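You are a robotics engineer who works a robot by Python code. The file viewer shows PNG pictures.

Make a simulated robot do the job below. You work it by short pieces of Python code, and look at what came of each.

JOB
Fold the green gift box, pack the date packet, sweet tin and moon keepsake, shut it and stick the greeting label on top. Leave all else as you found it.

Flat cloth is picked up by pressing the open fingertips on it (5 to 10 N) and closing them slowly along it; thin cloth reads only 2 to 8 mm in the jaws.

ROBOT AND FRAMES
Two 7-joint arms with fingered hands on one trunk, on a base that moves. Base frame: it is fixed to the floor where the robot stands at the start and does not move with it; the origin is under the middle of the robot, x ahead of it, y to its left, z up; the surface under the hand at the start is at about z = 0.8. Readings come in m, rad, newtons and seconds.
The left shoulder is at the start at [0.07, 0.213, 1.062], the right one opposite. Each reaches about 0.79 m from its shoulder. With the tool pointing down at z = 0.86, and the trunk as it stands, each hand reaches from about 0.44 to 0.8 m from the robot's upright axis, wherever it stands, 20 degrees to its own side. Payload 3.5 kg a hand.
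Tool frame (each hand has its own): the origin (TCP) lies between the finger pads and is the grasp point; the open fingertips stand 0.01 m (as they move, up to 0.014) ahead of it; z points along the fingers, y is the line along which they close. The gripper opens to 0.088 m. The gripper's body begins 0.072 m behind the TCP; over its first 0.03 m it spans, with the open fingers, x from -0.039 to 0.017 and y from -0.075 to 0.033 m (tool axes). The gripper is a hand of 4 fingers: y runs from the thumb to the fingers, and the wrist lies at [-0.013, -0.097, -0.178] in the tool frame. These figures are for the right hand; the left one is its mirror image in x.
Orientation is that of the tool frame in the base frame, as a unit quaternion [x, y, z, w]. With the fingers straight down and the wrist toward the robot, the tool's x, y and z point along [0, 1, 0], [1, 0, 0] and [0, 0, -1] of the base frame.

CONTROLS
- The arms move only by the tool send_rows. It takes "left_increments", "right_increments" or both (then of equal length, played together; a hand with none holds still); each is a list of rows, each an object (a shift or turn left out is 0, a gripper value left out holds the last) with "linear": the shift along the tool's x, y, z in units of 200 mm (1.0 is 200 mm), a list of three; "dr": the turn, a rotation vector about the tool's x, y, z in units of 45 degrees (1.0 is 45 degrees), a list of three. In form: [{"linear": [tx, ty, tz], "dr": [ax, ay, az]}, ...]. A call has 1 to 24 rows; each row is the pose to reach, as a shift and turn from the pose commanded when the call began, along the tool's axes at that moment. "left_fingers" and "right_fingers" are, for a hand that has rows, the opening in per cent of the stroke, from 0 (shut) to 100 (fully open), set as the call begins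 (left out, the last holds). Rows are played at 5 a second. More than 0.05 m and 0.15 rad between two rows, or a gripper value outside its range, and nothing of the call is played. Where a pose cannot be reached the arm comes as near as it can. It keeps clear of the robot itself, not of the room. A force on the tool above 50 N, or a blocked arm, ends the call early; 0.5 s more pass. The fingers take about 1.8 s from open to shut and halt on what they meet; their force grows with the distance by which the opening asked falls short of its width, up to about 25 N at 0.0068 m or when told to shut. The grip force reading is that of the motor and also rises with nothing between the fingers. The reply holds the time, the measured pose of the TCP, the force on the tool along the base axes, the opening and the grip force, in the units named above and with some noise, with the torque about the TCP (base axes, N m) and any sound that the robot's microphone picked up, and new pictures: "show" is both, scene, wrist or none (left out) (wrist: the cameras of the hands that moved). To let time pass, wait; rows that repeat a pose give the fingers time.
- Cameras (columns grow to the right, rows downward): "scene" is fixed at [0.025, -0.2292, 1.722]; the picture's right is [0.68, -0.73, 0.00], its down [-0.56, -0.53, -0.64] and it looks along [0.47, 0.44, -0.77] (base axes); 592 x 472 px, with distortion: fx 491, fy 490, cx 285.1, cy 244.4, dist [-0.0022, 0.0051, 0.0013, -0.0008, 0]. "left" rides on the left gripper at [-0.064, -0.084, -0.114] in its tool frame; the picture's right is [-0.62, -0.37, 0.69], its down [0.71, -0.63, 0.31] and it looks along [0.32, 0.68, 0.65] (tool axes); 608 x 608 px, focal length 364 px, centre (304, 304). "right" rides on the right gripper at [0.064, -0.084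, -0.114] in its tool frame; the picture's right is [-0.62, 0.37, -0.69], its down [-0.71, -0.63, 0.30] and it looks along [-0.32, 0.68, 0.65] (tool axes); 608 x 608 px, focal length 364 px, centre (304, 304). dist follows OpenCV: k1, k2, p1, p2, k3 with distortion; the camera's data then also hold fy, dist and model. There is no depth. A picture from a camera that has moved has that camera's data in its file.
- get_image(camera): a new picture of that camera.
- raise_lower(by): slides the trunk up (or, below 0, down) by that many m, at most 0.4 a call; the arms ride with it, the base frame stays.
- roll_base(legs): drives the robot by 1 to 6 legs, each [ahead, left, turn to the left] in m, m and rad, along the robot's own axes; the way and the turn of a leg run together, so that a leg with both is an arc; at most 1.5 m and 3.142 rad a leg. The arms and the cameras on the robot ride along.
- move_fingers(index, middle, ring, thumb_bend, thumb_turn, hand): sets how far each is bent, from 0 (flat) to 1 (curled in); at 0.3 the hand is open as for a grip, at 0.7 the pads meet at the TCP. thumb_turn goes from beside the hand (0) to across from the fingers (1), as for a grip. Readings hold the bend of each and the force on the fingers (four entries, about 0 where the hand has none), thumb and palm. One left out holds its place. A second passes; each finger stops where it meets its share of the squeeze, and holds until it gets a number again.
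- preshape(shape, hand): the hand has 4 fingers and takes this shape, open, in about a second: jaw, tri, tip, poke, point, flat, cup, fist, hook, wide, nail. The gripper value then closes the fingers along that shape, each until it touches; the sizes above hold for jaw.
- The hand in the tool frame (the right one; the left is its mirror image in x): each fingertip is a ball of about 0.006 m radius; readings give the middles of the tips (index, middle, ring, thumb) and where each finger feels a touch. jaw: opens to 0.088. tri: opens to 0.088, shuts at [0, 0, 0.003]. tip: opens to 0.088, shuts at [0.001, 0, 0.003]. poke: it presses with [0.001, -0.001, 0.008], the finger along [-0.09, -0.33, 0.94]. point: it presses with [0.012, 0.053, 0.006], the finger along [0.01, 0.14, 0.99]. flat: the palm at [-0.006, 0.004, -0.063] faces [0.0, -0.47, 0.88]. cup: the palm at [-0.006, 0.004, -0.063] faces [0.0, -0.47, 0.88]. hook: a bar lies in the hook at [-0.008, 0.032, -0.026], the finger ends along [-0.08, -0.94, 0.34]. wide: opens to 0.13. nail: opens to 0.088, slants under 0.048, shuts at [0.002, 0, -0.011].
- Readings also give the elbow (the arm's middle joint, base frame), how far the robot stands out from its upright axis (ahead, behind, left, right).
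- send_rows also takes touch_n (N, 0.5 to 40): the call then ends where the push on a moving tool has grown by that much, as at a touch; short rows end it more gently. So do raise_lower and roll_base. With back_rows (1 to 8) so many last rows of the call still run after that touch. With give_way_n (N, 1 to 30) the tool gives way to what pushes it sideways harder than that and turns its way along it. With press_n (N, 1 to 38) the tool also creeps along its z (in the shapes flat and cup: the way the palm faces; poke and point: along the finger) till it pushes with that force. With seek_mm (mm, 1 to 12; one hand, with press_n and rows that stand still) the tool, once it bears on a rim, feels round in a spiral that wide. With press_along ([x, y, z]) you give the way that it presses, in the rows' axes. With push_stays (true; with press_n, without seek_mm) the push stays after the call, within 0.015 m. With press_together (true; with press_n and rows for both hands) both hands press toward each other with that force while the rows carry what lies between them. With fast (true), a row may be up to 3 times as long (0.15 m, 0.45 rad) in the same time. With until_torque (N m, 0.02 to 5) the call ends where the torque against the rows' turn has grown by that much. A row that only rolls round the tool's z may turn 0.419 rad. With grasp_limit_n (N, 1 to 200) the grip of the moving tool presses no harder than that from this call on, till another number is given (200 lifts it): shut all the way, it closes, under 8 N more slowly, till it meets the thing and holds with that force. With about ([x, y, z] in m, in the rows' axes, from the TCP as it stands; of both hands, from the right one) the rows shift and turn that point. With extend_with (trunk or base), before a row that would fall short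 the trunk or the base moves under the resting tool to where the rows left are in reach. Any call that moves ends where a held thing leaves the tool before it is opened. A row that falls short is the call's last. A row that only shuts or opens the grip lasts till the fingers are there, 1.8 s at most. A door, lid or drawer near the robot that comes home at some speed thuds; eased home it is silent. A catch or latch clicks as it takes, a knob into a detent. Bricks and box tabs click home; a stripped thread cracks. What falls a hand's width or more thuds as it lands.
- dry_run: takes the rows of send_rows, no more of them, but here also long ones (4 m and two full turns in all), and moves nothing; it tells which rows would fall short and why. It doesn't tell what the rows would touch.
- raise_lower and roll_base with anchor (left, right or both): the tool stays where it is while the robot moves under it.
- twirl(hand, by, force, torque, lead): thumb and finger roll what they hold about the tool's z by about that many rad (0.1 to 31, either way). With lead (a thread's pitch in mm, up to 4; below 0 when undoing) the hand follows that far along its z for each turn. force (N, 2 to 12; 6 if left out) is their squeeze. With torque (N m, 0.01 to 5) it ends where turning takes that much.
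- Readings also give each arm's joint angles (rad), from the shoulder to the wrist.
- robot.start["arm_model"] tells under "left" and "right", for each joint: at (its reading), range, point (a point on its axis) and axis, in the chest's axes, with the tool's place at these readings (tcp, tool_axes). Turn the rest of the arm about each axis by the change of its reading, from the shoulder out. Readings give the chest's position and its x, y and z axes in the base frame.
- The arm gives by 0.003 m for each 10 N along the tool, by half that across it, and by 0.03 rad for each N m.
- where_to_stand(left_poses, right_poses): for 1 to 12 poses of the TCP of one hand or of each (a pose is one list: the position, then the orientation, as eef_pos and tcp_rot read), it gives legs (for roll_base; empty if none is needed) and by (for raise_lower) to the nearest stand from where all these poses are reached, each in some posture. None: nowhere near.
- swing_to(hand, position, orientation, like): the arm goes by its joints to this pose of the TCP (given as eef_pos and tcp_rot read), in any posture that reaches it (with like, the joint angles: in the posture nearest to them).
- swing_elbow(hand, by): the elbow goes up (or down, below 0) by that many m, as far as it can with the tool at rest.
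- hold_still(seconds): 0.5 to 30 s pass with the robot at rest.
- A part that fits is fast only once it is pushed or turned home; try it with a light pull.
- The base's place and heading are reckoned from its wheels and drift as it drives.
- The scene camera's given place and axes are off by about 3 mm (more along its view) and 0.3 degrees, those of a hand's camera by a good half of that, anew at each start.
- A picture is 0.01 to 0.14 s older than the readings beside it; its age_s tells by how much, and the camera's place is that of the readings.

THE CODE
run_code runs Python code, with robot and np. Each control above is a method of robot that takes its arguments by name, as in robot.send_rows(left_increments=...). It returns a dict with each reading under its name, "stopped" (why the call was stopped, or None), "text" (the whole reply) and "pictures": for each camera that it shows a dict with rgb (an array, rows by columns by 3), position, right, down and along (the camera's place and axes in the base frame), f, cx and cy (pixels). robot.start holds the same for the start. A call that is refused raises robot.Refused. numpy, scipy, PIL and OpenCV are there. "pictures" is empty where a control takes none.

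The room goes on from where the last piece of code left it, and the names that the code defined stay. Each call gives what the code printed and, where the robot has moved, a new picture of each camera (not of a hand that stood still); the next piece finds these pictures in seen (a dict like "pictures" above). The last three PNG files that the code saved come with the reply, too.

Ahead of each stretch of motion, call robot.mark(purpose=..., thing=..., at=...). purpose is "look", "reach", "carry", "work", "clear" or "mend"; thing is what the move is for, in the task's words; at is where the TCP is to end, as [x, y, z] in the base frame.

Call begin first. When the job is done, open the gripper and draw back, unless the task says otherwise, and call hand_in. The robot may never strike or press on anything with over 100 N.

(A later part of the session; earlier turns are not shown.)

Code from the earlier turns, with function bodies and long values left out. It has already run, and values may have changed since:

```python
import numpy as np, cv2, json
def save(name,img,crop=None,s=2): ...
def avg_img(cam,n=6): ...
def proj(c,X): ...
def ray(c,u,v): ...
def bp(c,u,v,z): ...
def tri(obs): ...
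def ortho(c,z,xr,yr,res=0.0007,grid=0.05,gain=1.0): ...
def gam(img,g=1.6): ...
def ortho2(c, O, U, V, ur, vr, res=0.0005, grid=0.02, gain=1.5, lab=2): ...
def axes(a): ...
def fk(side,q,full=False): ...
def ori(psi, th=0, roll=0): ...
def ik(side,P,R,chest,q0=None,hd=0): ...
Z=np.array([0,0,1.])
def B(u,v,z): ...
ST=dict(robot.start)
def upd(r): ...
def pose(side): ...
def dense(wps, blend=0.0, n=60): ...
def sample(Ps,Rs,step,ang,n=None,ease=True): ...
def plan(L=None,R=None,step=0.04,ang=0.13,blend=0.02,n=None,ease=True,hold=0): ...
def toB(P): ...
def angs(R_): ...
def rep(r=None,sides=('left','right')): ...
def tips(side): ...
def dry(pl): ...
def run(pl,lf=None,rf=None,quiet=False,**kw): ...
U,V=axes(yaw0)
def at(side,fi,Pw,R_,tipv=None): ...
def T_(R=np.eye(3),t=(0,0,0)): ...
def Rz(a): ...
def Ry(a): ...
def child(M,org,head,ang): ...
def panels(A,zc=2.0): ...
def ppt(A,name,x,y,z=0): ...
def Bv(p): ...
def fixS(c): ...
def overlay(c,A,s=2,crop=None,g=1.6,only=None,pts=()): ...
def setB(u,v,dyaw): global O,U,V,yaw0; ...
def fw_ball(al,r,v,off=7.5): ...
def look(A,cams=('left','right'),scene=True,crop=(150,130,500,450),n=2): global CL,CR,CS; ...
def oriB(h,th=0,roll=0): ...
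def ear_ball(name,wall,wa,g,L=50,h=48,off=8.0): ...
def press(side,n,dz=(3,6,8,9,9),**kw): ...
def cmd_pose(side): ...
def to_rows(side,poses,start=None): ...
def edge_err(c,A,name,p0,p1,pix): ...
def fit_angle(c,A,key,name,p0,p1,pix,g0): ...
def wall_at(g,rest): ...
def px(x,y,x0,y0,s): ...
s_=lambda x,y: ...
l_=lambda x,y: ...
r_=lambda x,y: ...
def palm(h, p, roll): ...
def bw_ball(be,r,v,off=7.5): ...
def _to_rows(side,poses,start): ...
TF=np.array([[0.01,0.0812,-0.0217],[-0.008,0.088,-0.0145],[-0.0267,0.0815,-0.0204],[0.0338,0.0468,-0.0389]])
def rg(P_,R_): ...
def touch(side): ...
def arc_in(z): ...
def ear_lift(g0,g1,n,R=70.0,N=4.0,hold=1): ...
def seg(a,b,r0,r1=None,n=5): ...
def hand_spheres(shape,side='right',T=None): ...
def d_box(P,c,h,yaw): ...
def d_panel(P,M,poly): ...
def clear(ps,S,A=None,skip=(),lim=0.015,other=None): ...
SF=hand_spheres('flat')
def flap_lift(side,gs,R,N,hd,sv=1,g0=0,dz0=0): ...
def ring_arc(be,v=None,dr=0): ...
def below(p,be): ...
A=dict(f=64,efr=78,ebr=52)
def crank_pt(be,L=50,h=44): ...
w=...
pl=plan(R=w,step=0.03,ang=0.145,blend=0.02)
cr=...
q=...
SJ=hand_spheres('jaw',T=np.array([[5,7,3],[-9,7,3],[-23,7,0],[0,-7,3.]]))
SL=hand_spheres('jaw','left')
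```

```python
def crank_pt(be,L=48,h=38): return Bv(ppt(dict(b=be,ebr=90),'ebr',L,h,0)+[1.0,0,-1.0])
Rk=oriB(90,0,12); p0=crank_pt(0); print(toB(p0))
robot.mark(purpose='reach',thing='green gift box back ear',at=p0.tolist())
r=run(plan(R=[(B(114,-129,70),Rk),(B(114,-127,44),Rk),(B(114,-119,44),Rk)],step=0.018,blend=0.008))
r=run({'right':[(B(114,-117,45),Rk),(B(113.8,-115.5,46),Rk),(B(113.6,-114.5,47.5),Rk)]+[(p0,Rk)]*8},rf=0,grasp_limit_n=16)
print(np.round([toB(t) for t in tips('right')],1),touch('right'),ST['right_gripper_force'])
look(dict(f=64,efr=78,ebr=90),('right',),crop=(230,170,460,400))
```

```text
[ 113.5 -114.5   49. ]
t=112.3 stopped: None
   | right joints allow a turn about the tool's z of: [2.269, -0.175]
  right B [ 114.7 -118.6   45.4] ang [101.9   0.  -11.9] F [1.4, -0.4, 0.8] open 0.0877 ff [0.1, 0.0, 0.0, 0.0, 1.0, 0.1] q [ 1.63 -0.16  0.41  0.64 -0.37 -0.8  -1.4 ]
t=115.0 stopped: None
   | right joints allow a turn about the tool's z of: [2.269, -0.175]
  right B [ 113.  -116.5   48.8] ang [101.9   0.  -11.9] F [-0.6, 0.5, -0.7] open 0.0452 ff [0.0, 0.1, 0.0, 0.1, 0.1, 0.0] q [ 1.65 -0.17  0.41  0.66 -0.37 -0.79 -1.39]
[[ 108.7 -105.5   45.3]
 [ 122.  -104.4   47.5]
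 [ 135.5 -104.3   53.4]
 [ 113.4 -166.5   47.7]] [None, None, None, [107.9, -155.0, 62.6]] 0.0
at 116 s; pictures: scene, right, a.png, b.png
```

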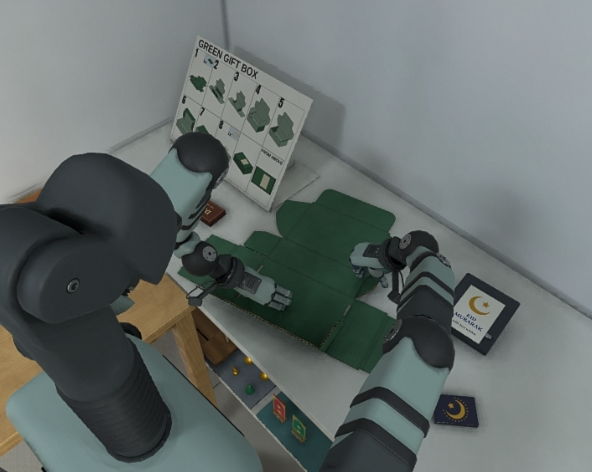

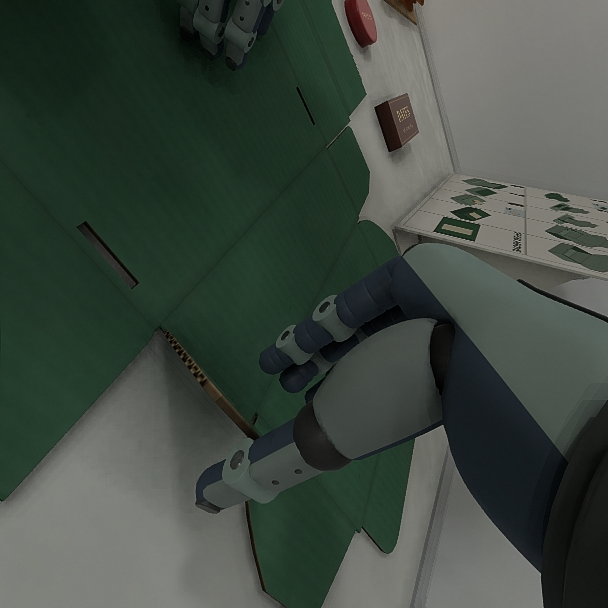

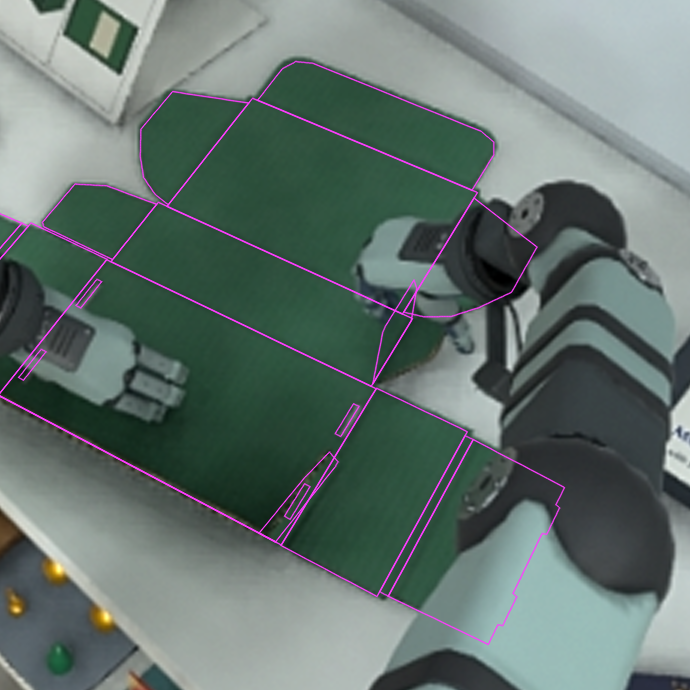

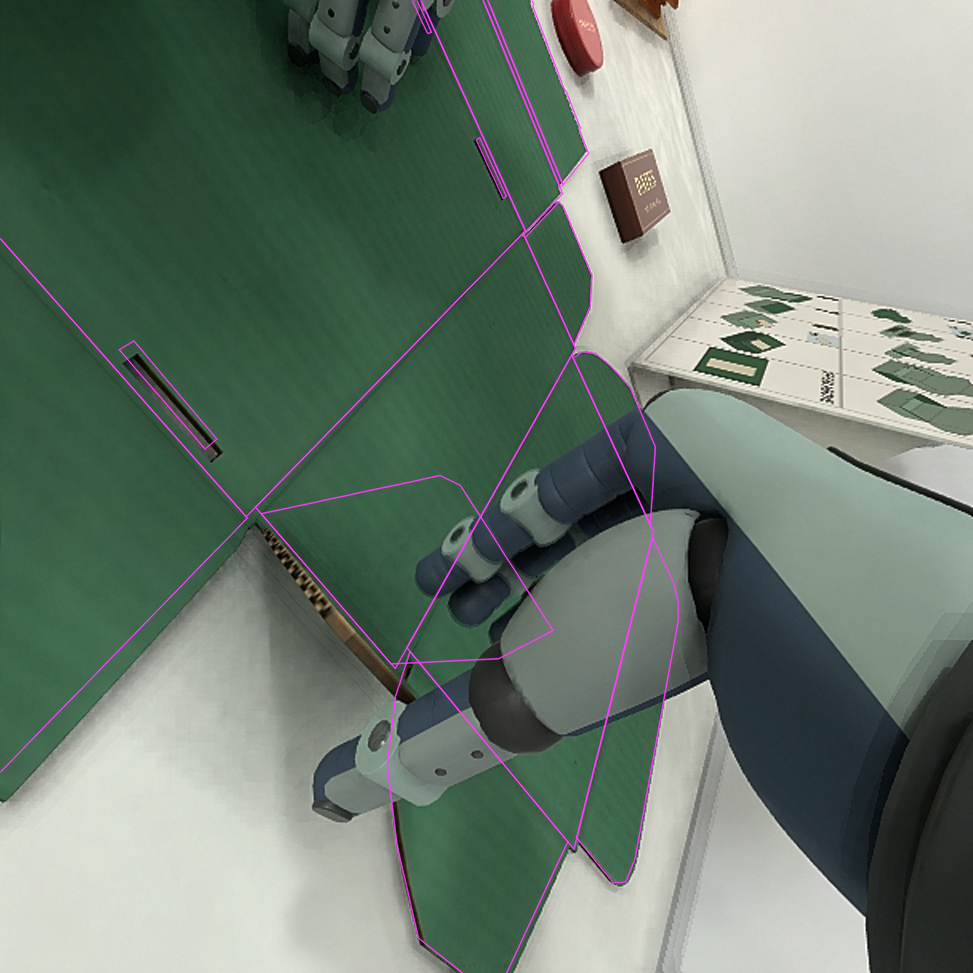

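```python
r=run({'right':[(p0,Rk)]*5},rf=0)
print(np.round([toB(t) for t in tips('right')],1),touch('right'),ST['right_gripper_force'],ST['right_fingertips'],ST['right_bend'])
```

```text
t=118.2 stopped: None
   | right joints allow a turn about the tool's z of: [2.269, -0.175]
  right B [ 113.5 -112.2   48. ] ang [101.8   0.2 -11.9] F [0.0, -0.1, 0.1] open 0.0018 ff [8.8, 1.0, 0.0, 0.0, 9.5, 0.0] q [ 1.65 -0.17  0.42  0.65 -0.36 -0.8  -1.39]
[[ 108.7 -122.5   49.1]
 [ 121.6 -120.1   49.6]
 [ 135.7 -113.7   52.1]
 [ 112.4 -131.9   46.4]] [[109.1, -125.1, 48.1], [121.6, -125.7, 47.8], None, [113.3, -128.0, 45.8]] 16.0 [[0.0045, -0.0103, -0.0021], [-0.0082, -0.0078, 0.0001], [-0.0225, -0.0014, 0.0005], [0.0014, -0.0197, 0.0013]] [0.75, 0.75, 0.72, 0.6, 1.0]
at 118 s; pictures: scene, right
```

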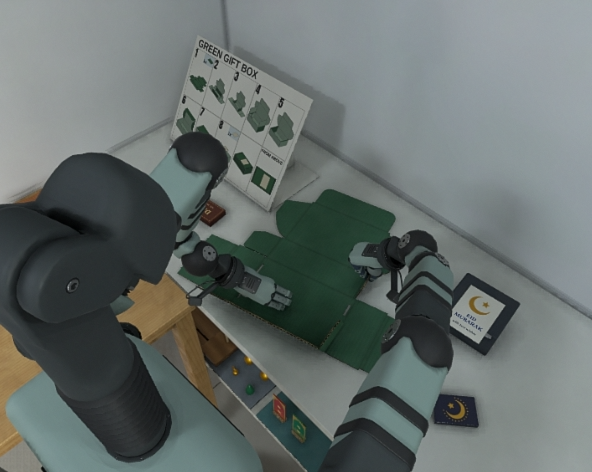

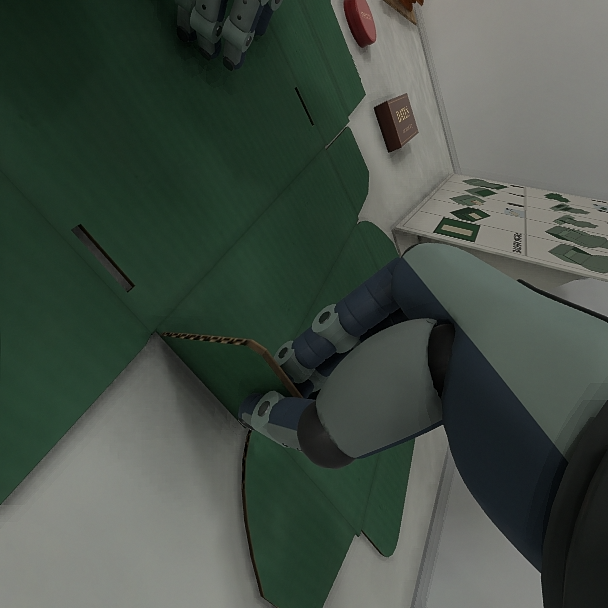

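```python
P_,R_=pose('right'); PV=R_.T@(B(111,-126.5,47)-P_); print(PV)
def crank(be,roll,v=-114.0,L=47.5,h=35.5):
    a=np.radians(be); return at('right',0,B(75.5+h*np.cos(a)-L*np.sin(a),v,1+h*np.sin(a)+L*np.cos(a)),oriB(90,0,roll),PV)
ps=[crank(1,12,-121,47),crank(3,12.5,-116)]+[crank(b,12+b*0.22) for b in (7,12,18,24,31,38,45,45,45)]
robot.mark(purpose='work',thing='green gift box back wall',at=crank(90,32)[0].tolist())
r=run({'right':ps}); rep(sides=('left',)); print(touch('right'),ST['right_fingertips'])
look(dict(f=64,efr=78,ebr=90,b=44,lid=-5),('right',),crop=(200,110,460,400))
```

```text
[ 0.0026 -0.0143  0.0004]
t=120.9 stopped: None
   | right joints allow a turn about the tool's z of: [2.269, -1.047]
  right B [  70.7 -101.9   61.3] ang [102.1  -0.2 -22.5] F [6.6, 0.0, -1.0] open 0.0008 ff [6.5, 1.0, 0.1, 0.0, 8.9, 0.0] q [ 1.95 -0.13  0.38  1.3  -0.36 -0.29 -1.54]
  left B [-24.6  44.4  13.8] ang [-77.7   2.5  29.9] F [-2.4, 2.6, 35.3] open 0.0626 ff [22.4, 0.0, 0.1, 0.1, 11.9, 0.0] q [ 1.95  0.1  -0.48  2.12 -1.24  0.4  -2.11]
[[66.6, -116.2, 61.5], [77.2, -115.9, 66.5], None, [72.4, -118.8, 59.7]] [[0.0045, -0.0103, -0.0021], [-0.0081, -0.0094, -0.0007], [-0.0225, -0.0014, 0.0005], [-0.0015, -0.0208, 0.0022]]
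at 121 s; pictures: scene, right, a.png, b.png
```

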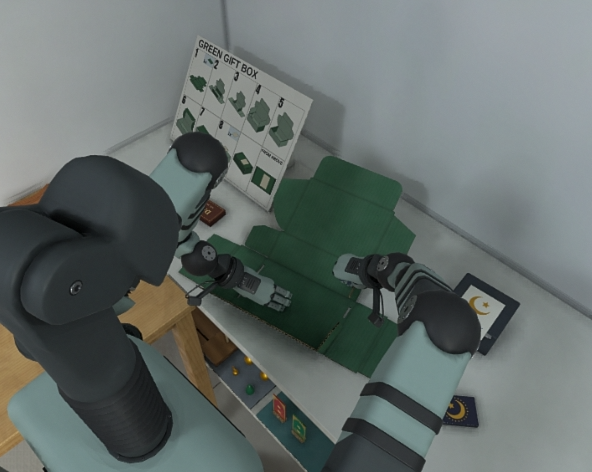

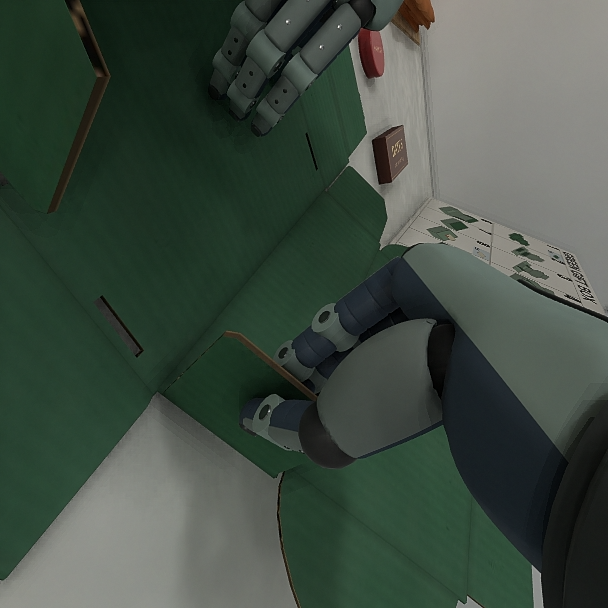

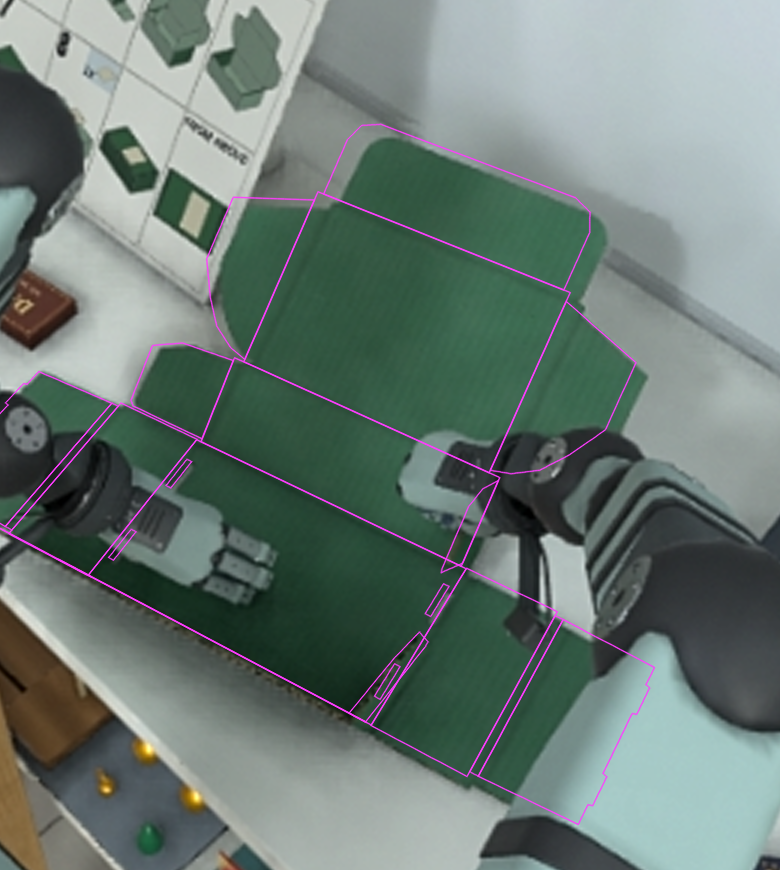

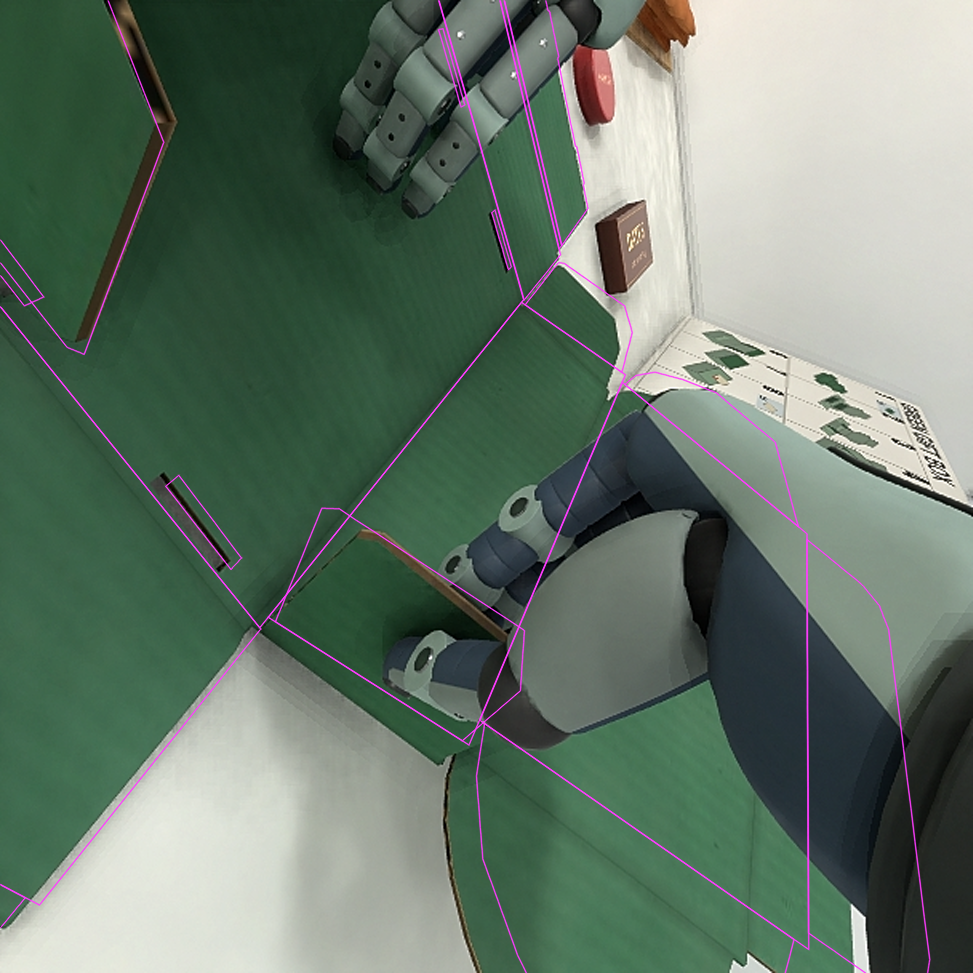

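```python
P_,R_=pose('right'); PV=R_.T@(B(70.5,-117.5,60.5)-P_); print(PV)
def crank2(pol,roll,v,r_=59.6,u0=73.2):
    a=np.radians(pol); return at('right',0,B(u0+r_*np.cos(a),v,1+r_*np.sin(a)),oriB(89.3,0,roll),PV)
pols=(98,104,111,118,125,132,138,143,146,146,146)
ps=[crank2(p,22.5+(p-93)*0.2,max(-117.5+(p-93)*0.12,-117.5) if p<125 else -113.5) for p in pols]
print(clear(ps,SJ,[dict(f=64,efr=78,ebr=90,b=p-56,lid=-5) for p in pols],skip=('ebr',),other=(SL,pose('left'))))
r=run({'right':ps},grasp_limit_n=24); rep(sides=('left',)); print(touch('right'),ST['right_fingertips'])
look(dict(f=64,efr=78,ebr=90,b=88,lid=-2),crop=(170,110,460,400))
```

```text
[ 0.0005 -0.0156  0.0007]
{'thumb/efr': (9, 8)}
t=123.5 stopped: None
   | right joints allow a turn about the tool's z of: [3.142, -0.698]
  right B [ 25.5 -98.3  38. ] ang [101.4  -0.  -33.2] F [3.6, -2.2, 4.0] open 0.0 ff [12.7, 1.8, 0.1, 0.0, 16.9, 0.0] q [ 2.   -0.13  0.34  1.64 -0.4   0.16 -1.73]
  left B [-25.   44.9  13.7] ang [-77.9   2.3  29.9] F [-1.2, 1.1, 33.1] open 0.0613 ff [20.8, 0.1, 0.1, 0.0, 12.7, 0.0] q [ 1.95  0.09 -0.48  2.11 -1.23  0.4  -2.1 ]
[[21.5, -111.9, 38.5], [30.4, -113.4, 44.5], None, [26.3, -114.8, 36.0]] [[0.0045, -0.0103, -0.0021], [-0.0085, -0.0092, -0.0018], [-0.0225, -0.0014, 0.0005], [0.0, -0.0211, 0.0013]]
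at 124 s; pictures: scene, right, a.png, b.png, c.png
```

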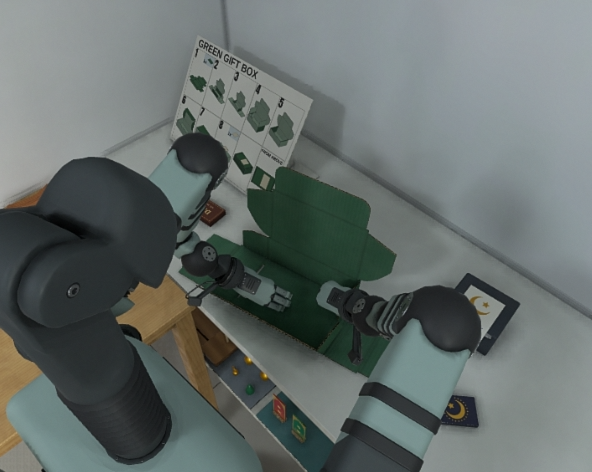

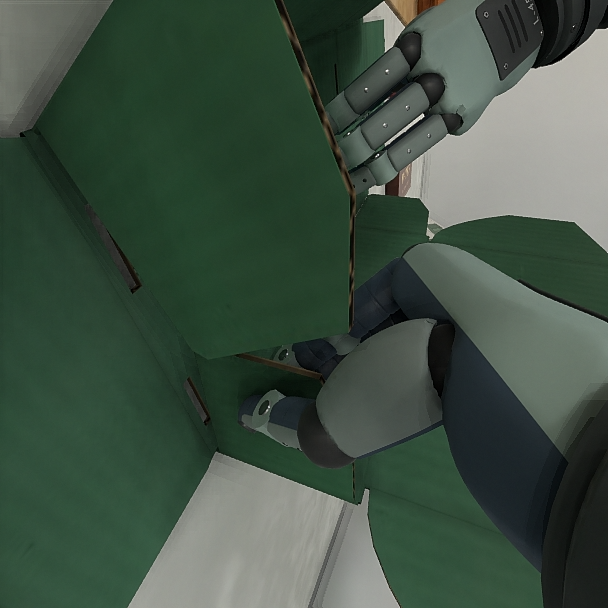

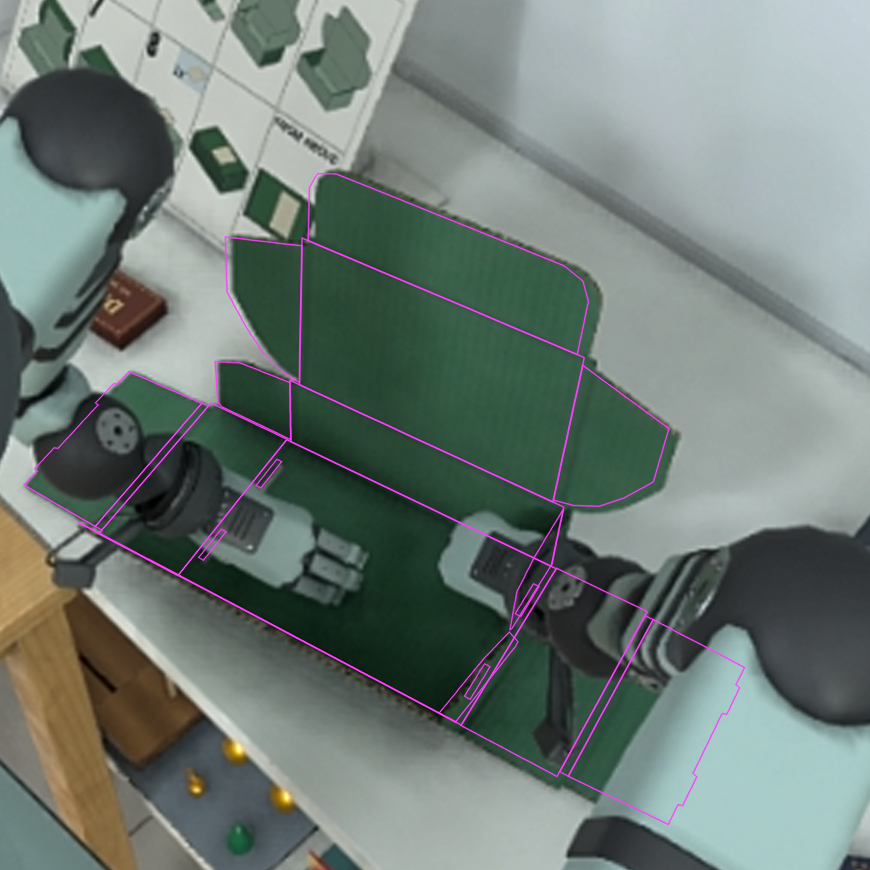

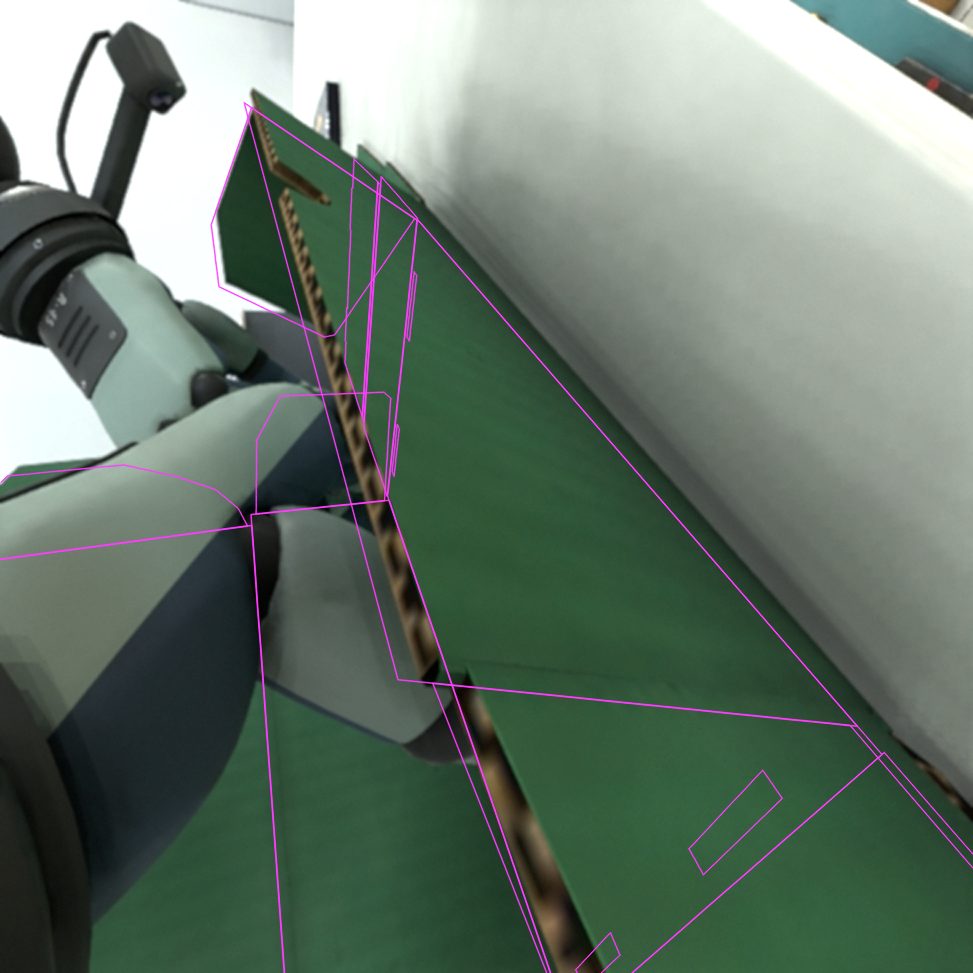

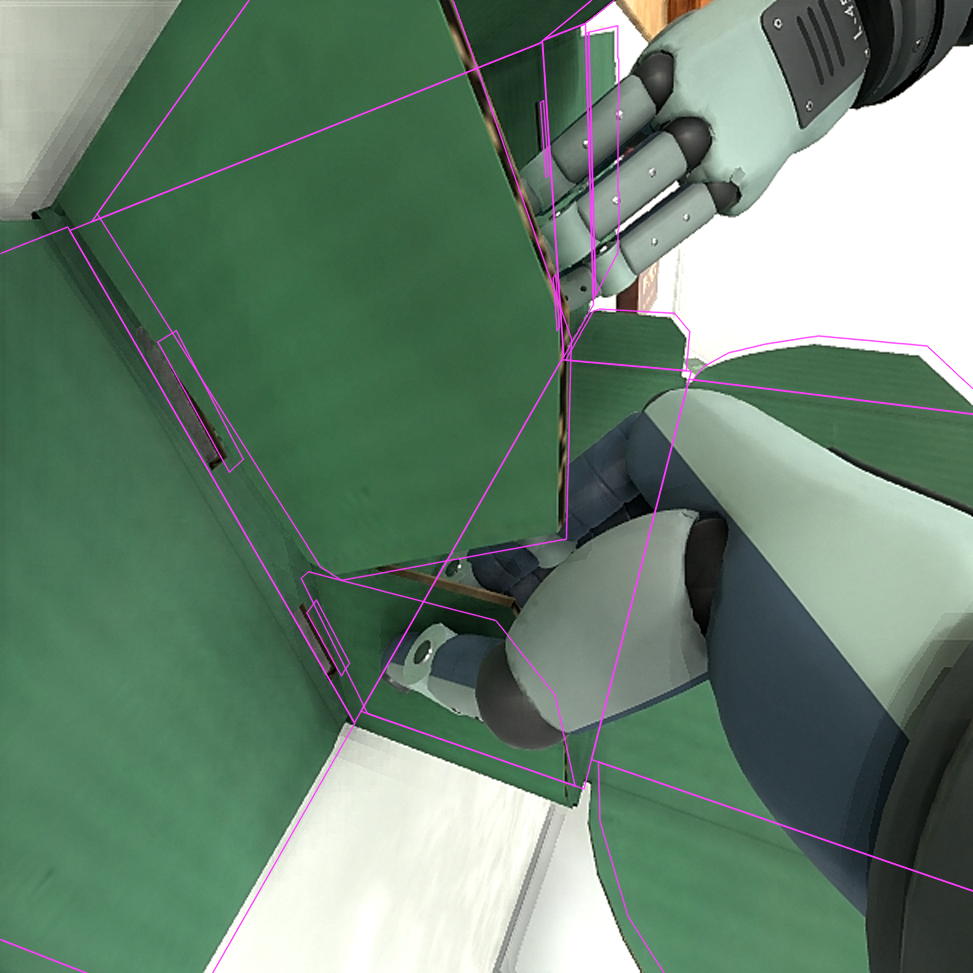

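```python
setB(-2.0,-1.5,-1.1)
P_,R_=cmd_pose('right'); pv=P_+R_@PV; print(toB(pv))
ps=[at('right',0,pv+U*du/1000+V*dv/1000+Z*dz/1000,oriB(90.4+dv*0.7,0,33),PV) for du,dv,dz in ((-0.8,4,-1.5),(-1.2,8,-3),(-1.2,11,-5),(-1.2,11,-7),(-1.2,11,-8),(-1.2,11,-8),(-1.2,11,-8))]
robot.mark(purpose='work',thing='green gift box back ear',at=ps[-1][0].tolist())
r=run({'right':ps},press_n=18,push_stays=True,press_along=(R_.T@(-Z-0.15*U)/np.linalg.norm(Z+0.15*U)).tolist()); print(touch('right'),ST['right_fingertips']); rep(sides=('left',))
look(dict(f=62,efr=78,ebr=102,b=91,lid=-1),crop=(170,110,460,400))
MX=np.diag([-1.,1,1])
def palmL(h,p,roll=180):
    # mirror of palm(): h is the real heading in box axes
    Mv=np.eye(3)-2*np.outer(V,V); return Mv@palm(-h,p,roll)@MX
TFL=TF@MX
q0=np.array(ST['left_joint angles']); ch=np.array(ST['chest position'])
for h in (-90,-75,-60):
  for p in (30,45):
    P_,R_=at('left',0,B(88,168,42),palmL(h,p),TFL[0]); q,e,er,pts=ik('left',P_,R_,ch,q0); print(h,p,np.round(q,2),round(e,3),round(er,2),np.round(toB(pts[5])))
```

```text
O [0.4669 0.1594 0.8   ] yaw 10.899999999999999
[  29.1546 -111.4602   36.3386]
t=125.4 stopped: None
   | right joints allow a turn about the tool's z of: [3.665, -0.698]
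  right B [ 23.1 -90.2  27.2] ang [108.7  -0.1 -33.2] F [3.0, -10.9, 17.6] open 0.0026 ff [12.0, 0.0, 0.0, 0.0, 22.9, 0.0] q [ 1.96 -0.14  0.31  1.58 -0.48  0.06 -1.82]
[[18.3, -104.8, 26.7], None, None, [26.6, -108.7, 26.2]] [[0.0045, -0.0103, -0.0021], [-0.0077, -0.0104, -0.0024], [-0.0225, -0.0014, 0.0005], [0.0014, -0.0226, 0.0023]]
  left B [-24.4  45.1  13. ] ang [-77.9   2.2  30. ] F [-0.4, 2.9, 33.8] open 0.0638 ff [20.3, 0.0, 0.1, 0.0, 12.7, 0.0] q [ 1.95  0.1  -0.48  2.11 -1.23  0.4  -2.1 ]
-90 30 [ 1.49  0.85  0.62  0.63 -0.34 -1.33 -1.81] 0.0 0.0 [111. 365. 174.]
-90 45 [ 1.82  0.7  -0.01  0.88 -0.63 -1.04 -1.53] 0.0 0.0 [111. 324. 220.]
-75 30 [ 1.74  0.87  0.07  0.97 -0.84 -0.85 -1.34] 0.0 0.0 [ 59. 364. 174.]
-75 45 [ 1.95  0.6  -0.37  1.13 -0.87 -0.67 -1.22] 0.0 0.0 [ 69. 325. 220.]
-60 30 [ 1.89  0.69 -0.44  1.27 -1.09 -0.33 -1.12] 0.0 0.0 [  9. 350. 174.]
-60 45 [ 2.03  0.48 -0.57  1.4  -0.92 -0.37 -1.06] 0.0 0.0 [ 29. 314. 220.]
at 125 s; pictures: scene, right, a.png, b.png, c.png
```

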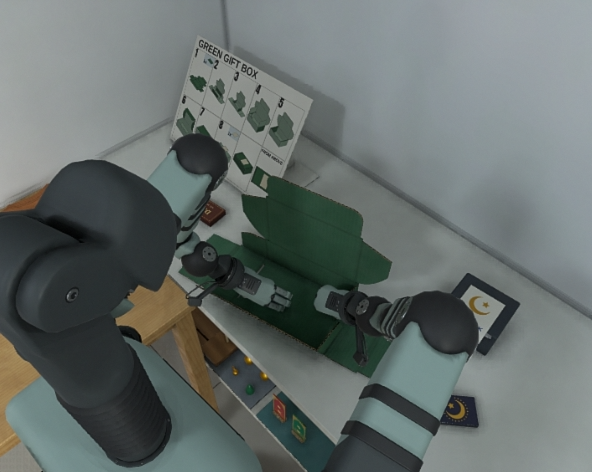

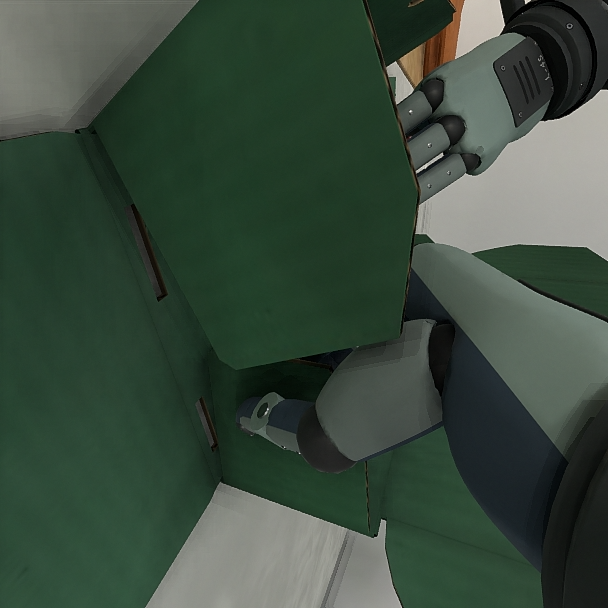

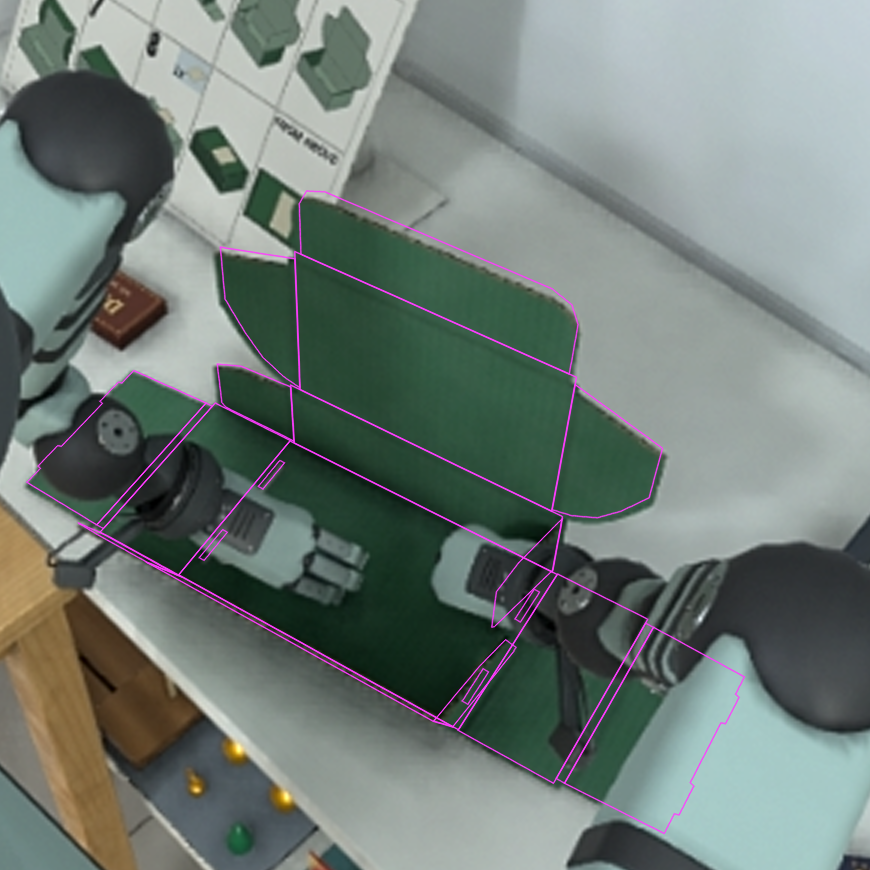

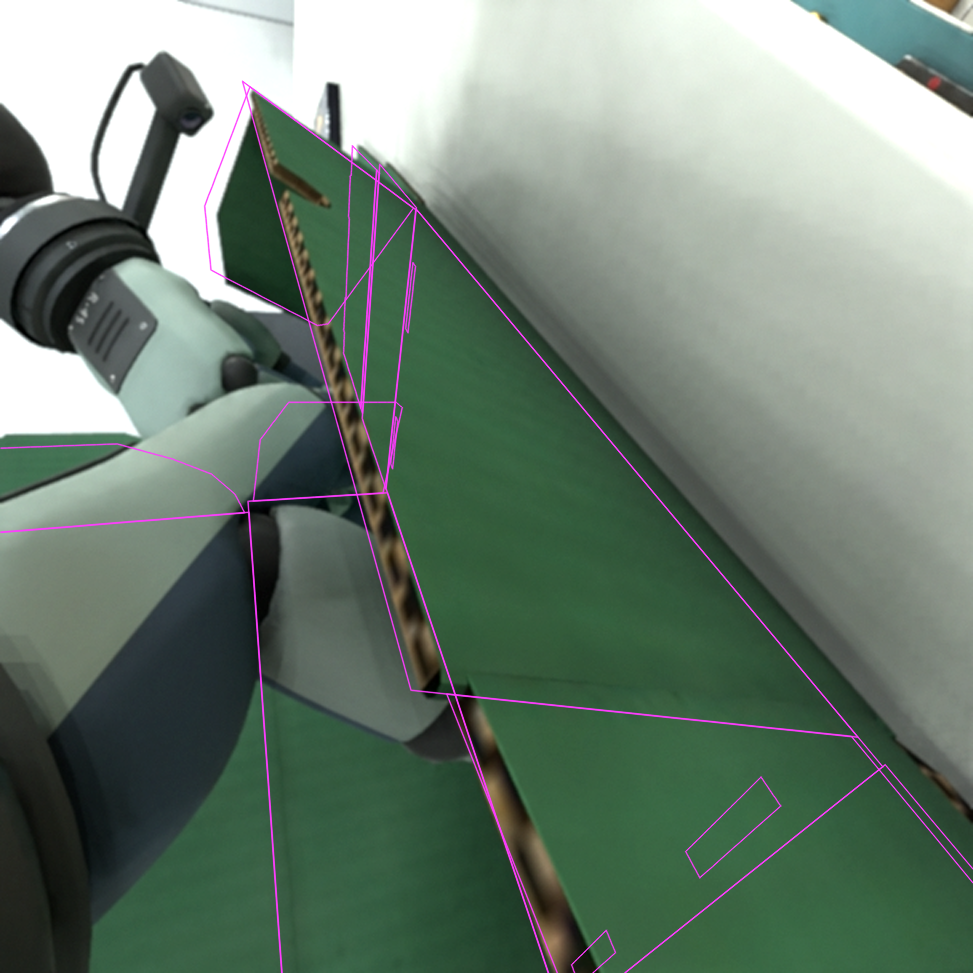

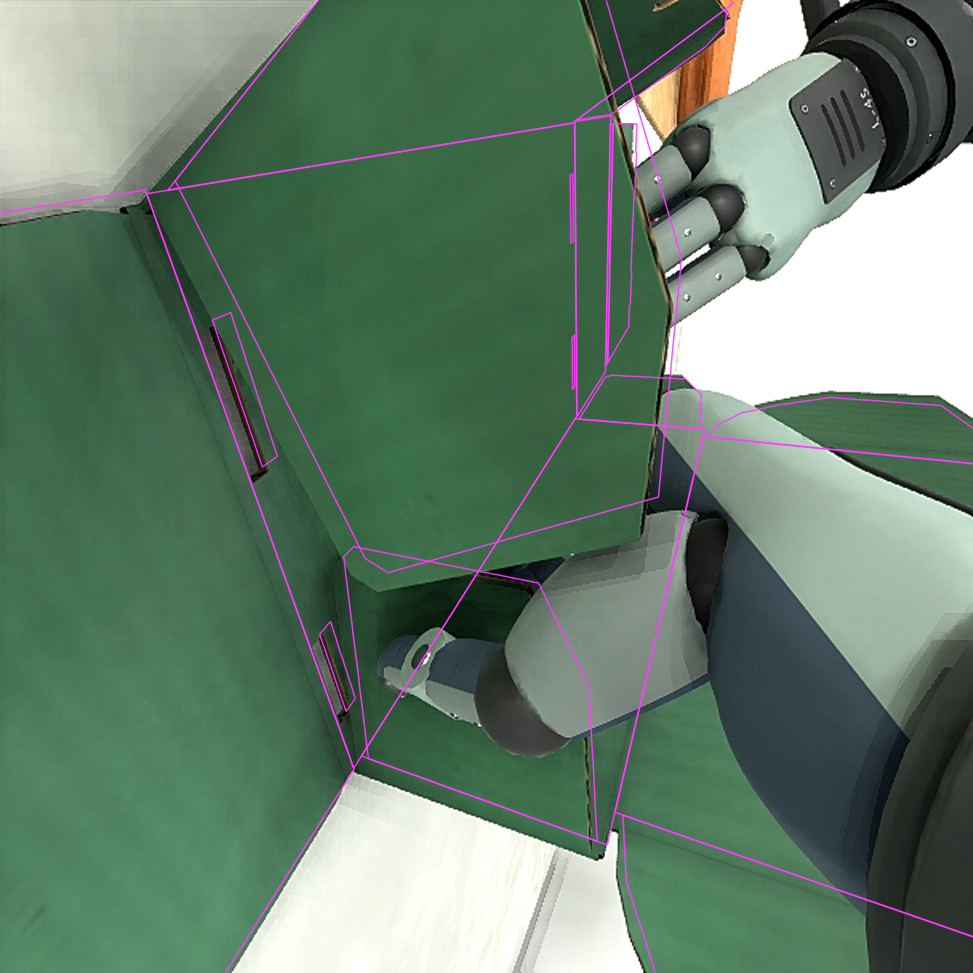

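```python
look(A)
print({k:v for k,v in ST.items() if k not in ('pictures','text')})
```

```text
{'stopped': None, 't': 125.4, 'left_eef_pos': [0.4344, 0.1991, 0.813], 'left_tcp_rot': [0.961, 0.096, 0.26, -0.006], 'left_force': [-0.4, 2.9, 33.8], 'left_ft_torque': [-0.25, -0.03, -0.14], 'left_opening': 0.0638, 'left_gripper_force': 0.1, 'left_shape': 'jaw', 'left_bend': [0.43, 0.42, 0.42, 0.41, 0.99], 'left_finger forces': [20.3, 0.0, 0.1, 0.0, 12.7, 0.0], 'left_fingertips': [[-0.0049, 0.0365, 0.0029], [0.0092, 0.0367, 0.0032], [0.0236, 0.0381, 0.0003], [0.0007, -0.0379, 0.0026]], 'left_joint angles': [1.948, 0.096, -0.476, 2.107, -1.232, 0.396, -2.098], 'left_elbow': [0.3526, 0.2522, 1.2224], 'right_eef_pos': [0.5066, 0.0752, 0.8272], 'right_tcp_rot': [-0.155, 0.946, 0.045, 0.282], 'right_force': [3.0, -10.9, 17.6], 'right_ft_torque': [-0.35, -0.11, -0.15], 'right_opening': 0.0026, 'right_gripper_force': 24.4, 'right_shape': 'jaw', 'right_bend': [0.75, 0.76, 0.72, 0.6, 1.0], 'right_finger forces': [12.0, 0.0, 0.0, 0.0, 22.9, 0.0], 'right_fingertips': [[0.0045, -0.0103, -0.0021], [-0.0077, -0.0104, -0.0024], [-0.0225, -0.0014, 0.0005], [0.0014, -0.0226, 0.0023]], 'right_joint angles': [1.957, -0.145, 0.311, 1.576, -0.475, 0.059, -1.817], 'right_elbow': [0.3508, -0.1628, 1.2228], 'trunk travel left (down, up)': [-0.705, 0.135], 'robot x, y, heading': [-0.0011, 0.0011, 0.006], 'stands out': [0.536, 0.265, 0.396, 0.276], 'chest position': [-0.0015, -0.0021, 1.139], 'chest axes': [[1.0, -0.0002, 0.0017], [0.0002, 1.0, 0.0026], [-0.0017, -0.0026, 1.0]], 'arm_model': {'left': {'at': [2.79654, -0.20298, -1.11108, 2.02301, -1.03079, -0.37088, -0.21852], 'range': [[-1.15192, 2.96706], [-0.40143, 2.56563], [-2.56563, 2.56563], [0.03491, 2.51327], [-1.46608, 1.46608], [-2.00713, 2.00713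], [-3.00197, 3.00197]], 'point': [[0.0671, 0.1447, 0.0004], [0.0671, 0.2122, 0.0005], [0.0961, 0.1943, 0.0822], [0.1779, 0.1779, 0.2734], [0.2561, 0.3782, 0.2127], [0.3172, 0.3839, 0.1745], [0.3505, 0.384, 0.1308]], 'axis': [[0.0, -1.0, -0.0007], [-0.942, -0.0002, 0.3356], [-0.3287, 0.2023, -0.9225], [-0.8142, 0.4344, 0.3853], [0.5048, 0.2016, 0.8394], [0.1725, -0.9763, 0.1307], [-0.6054, -0.0004, 0.7959]], 'slides': [False, False, False, False, False, False, False], 'tcp': [0.4149, 0.3714, -0.0029], 'tool_axes': [[0.0001, 1.0, 0.0006], [1.0, -0.0001, 0.0046], [0.0046, 0.0006, -1.0]]}, 'right': {'at': [2.47994, 0.12846, 0.91159, 1.57778, 0.94422, -0.25534, -0.12706], 'range': [[-1.15192, 2.96706], [-0.40143, 2.56563], [-2.56563, 2.56563], [0.03491, 2.51327], [-1.46608, 1.46608], [-2.00713, 2.00713], [-3.00197, 3.00197]], 'point': [[0.0671, -0.1461, 0.0003], [0.0671, -0.2136, 0.0002], [0.1208, -0.225, 0.0696], [0.262, -0.2289, 0.2231], [0.3998, -0.0585, 0.1792], [0.4566, -0.0608, 0.1345], [0.4899, -0.0607, 0.0907]], 'axis': [[0.0, -1.0, -0.0007], [0.7907, 0.0004, -0.6123], [0.6072, -0.1287, 0.784], [-0.577, 0.607, 0.5465], [-0.611, 0.1232, -0.782], [-0.1007, -0.9919, -0.0775], [0.6053, 0.0007, -0.796]], 'slides': [False, False, False, False, False, False, False], 'tcp': [0.5542, -0.048, -0.0429], 'tool_axes': [[-0.0001, 1.0, 0.0009], [1.0, 0.0001, 0.0044], [0.0044, 0.0009, -1.0]]}}, "left joints allow a turn about the tool's z of": [1.047, -1.047], "right joints allow a turn about the tool's z of": [3.665, -0.698], 'left_mean force': [-0.87, 3.16, 32.58], 'left_still pressing with': 34, 'left_touch': [[-0.0079, 0.0387, 0.0096], None, None, [-0.002, -0.0412, 0.0093]], 'right_mean force': [2.34, -10.92, 17.4], 'right_touch': [[0.0059, -0.0138, -0.0032], None, None, [-0.0003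, -0.0188, 0.0014]], 'right_still pressing with': 18}
at 125 s; pictures: a.png, b.png, c.png
```

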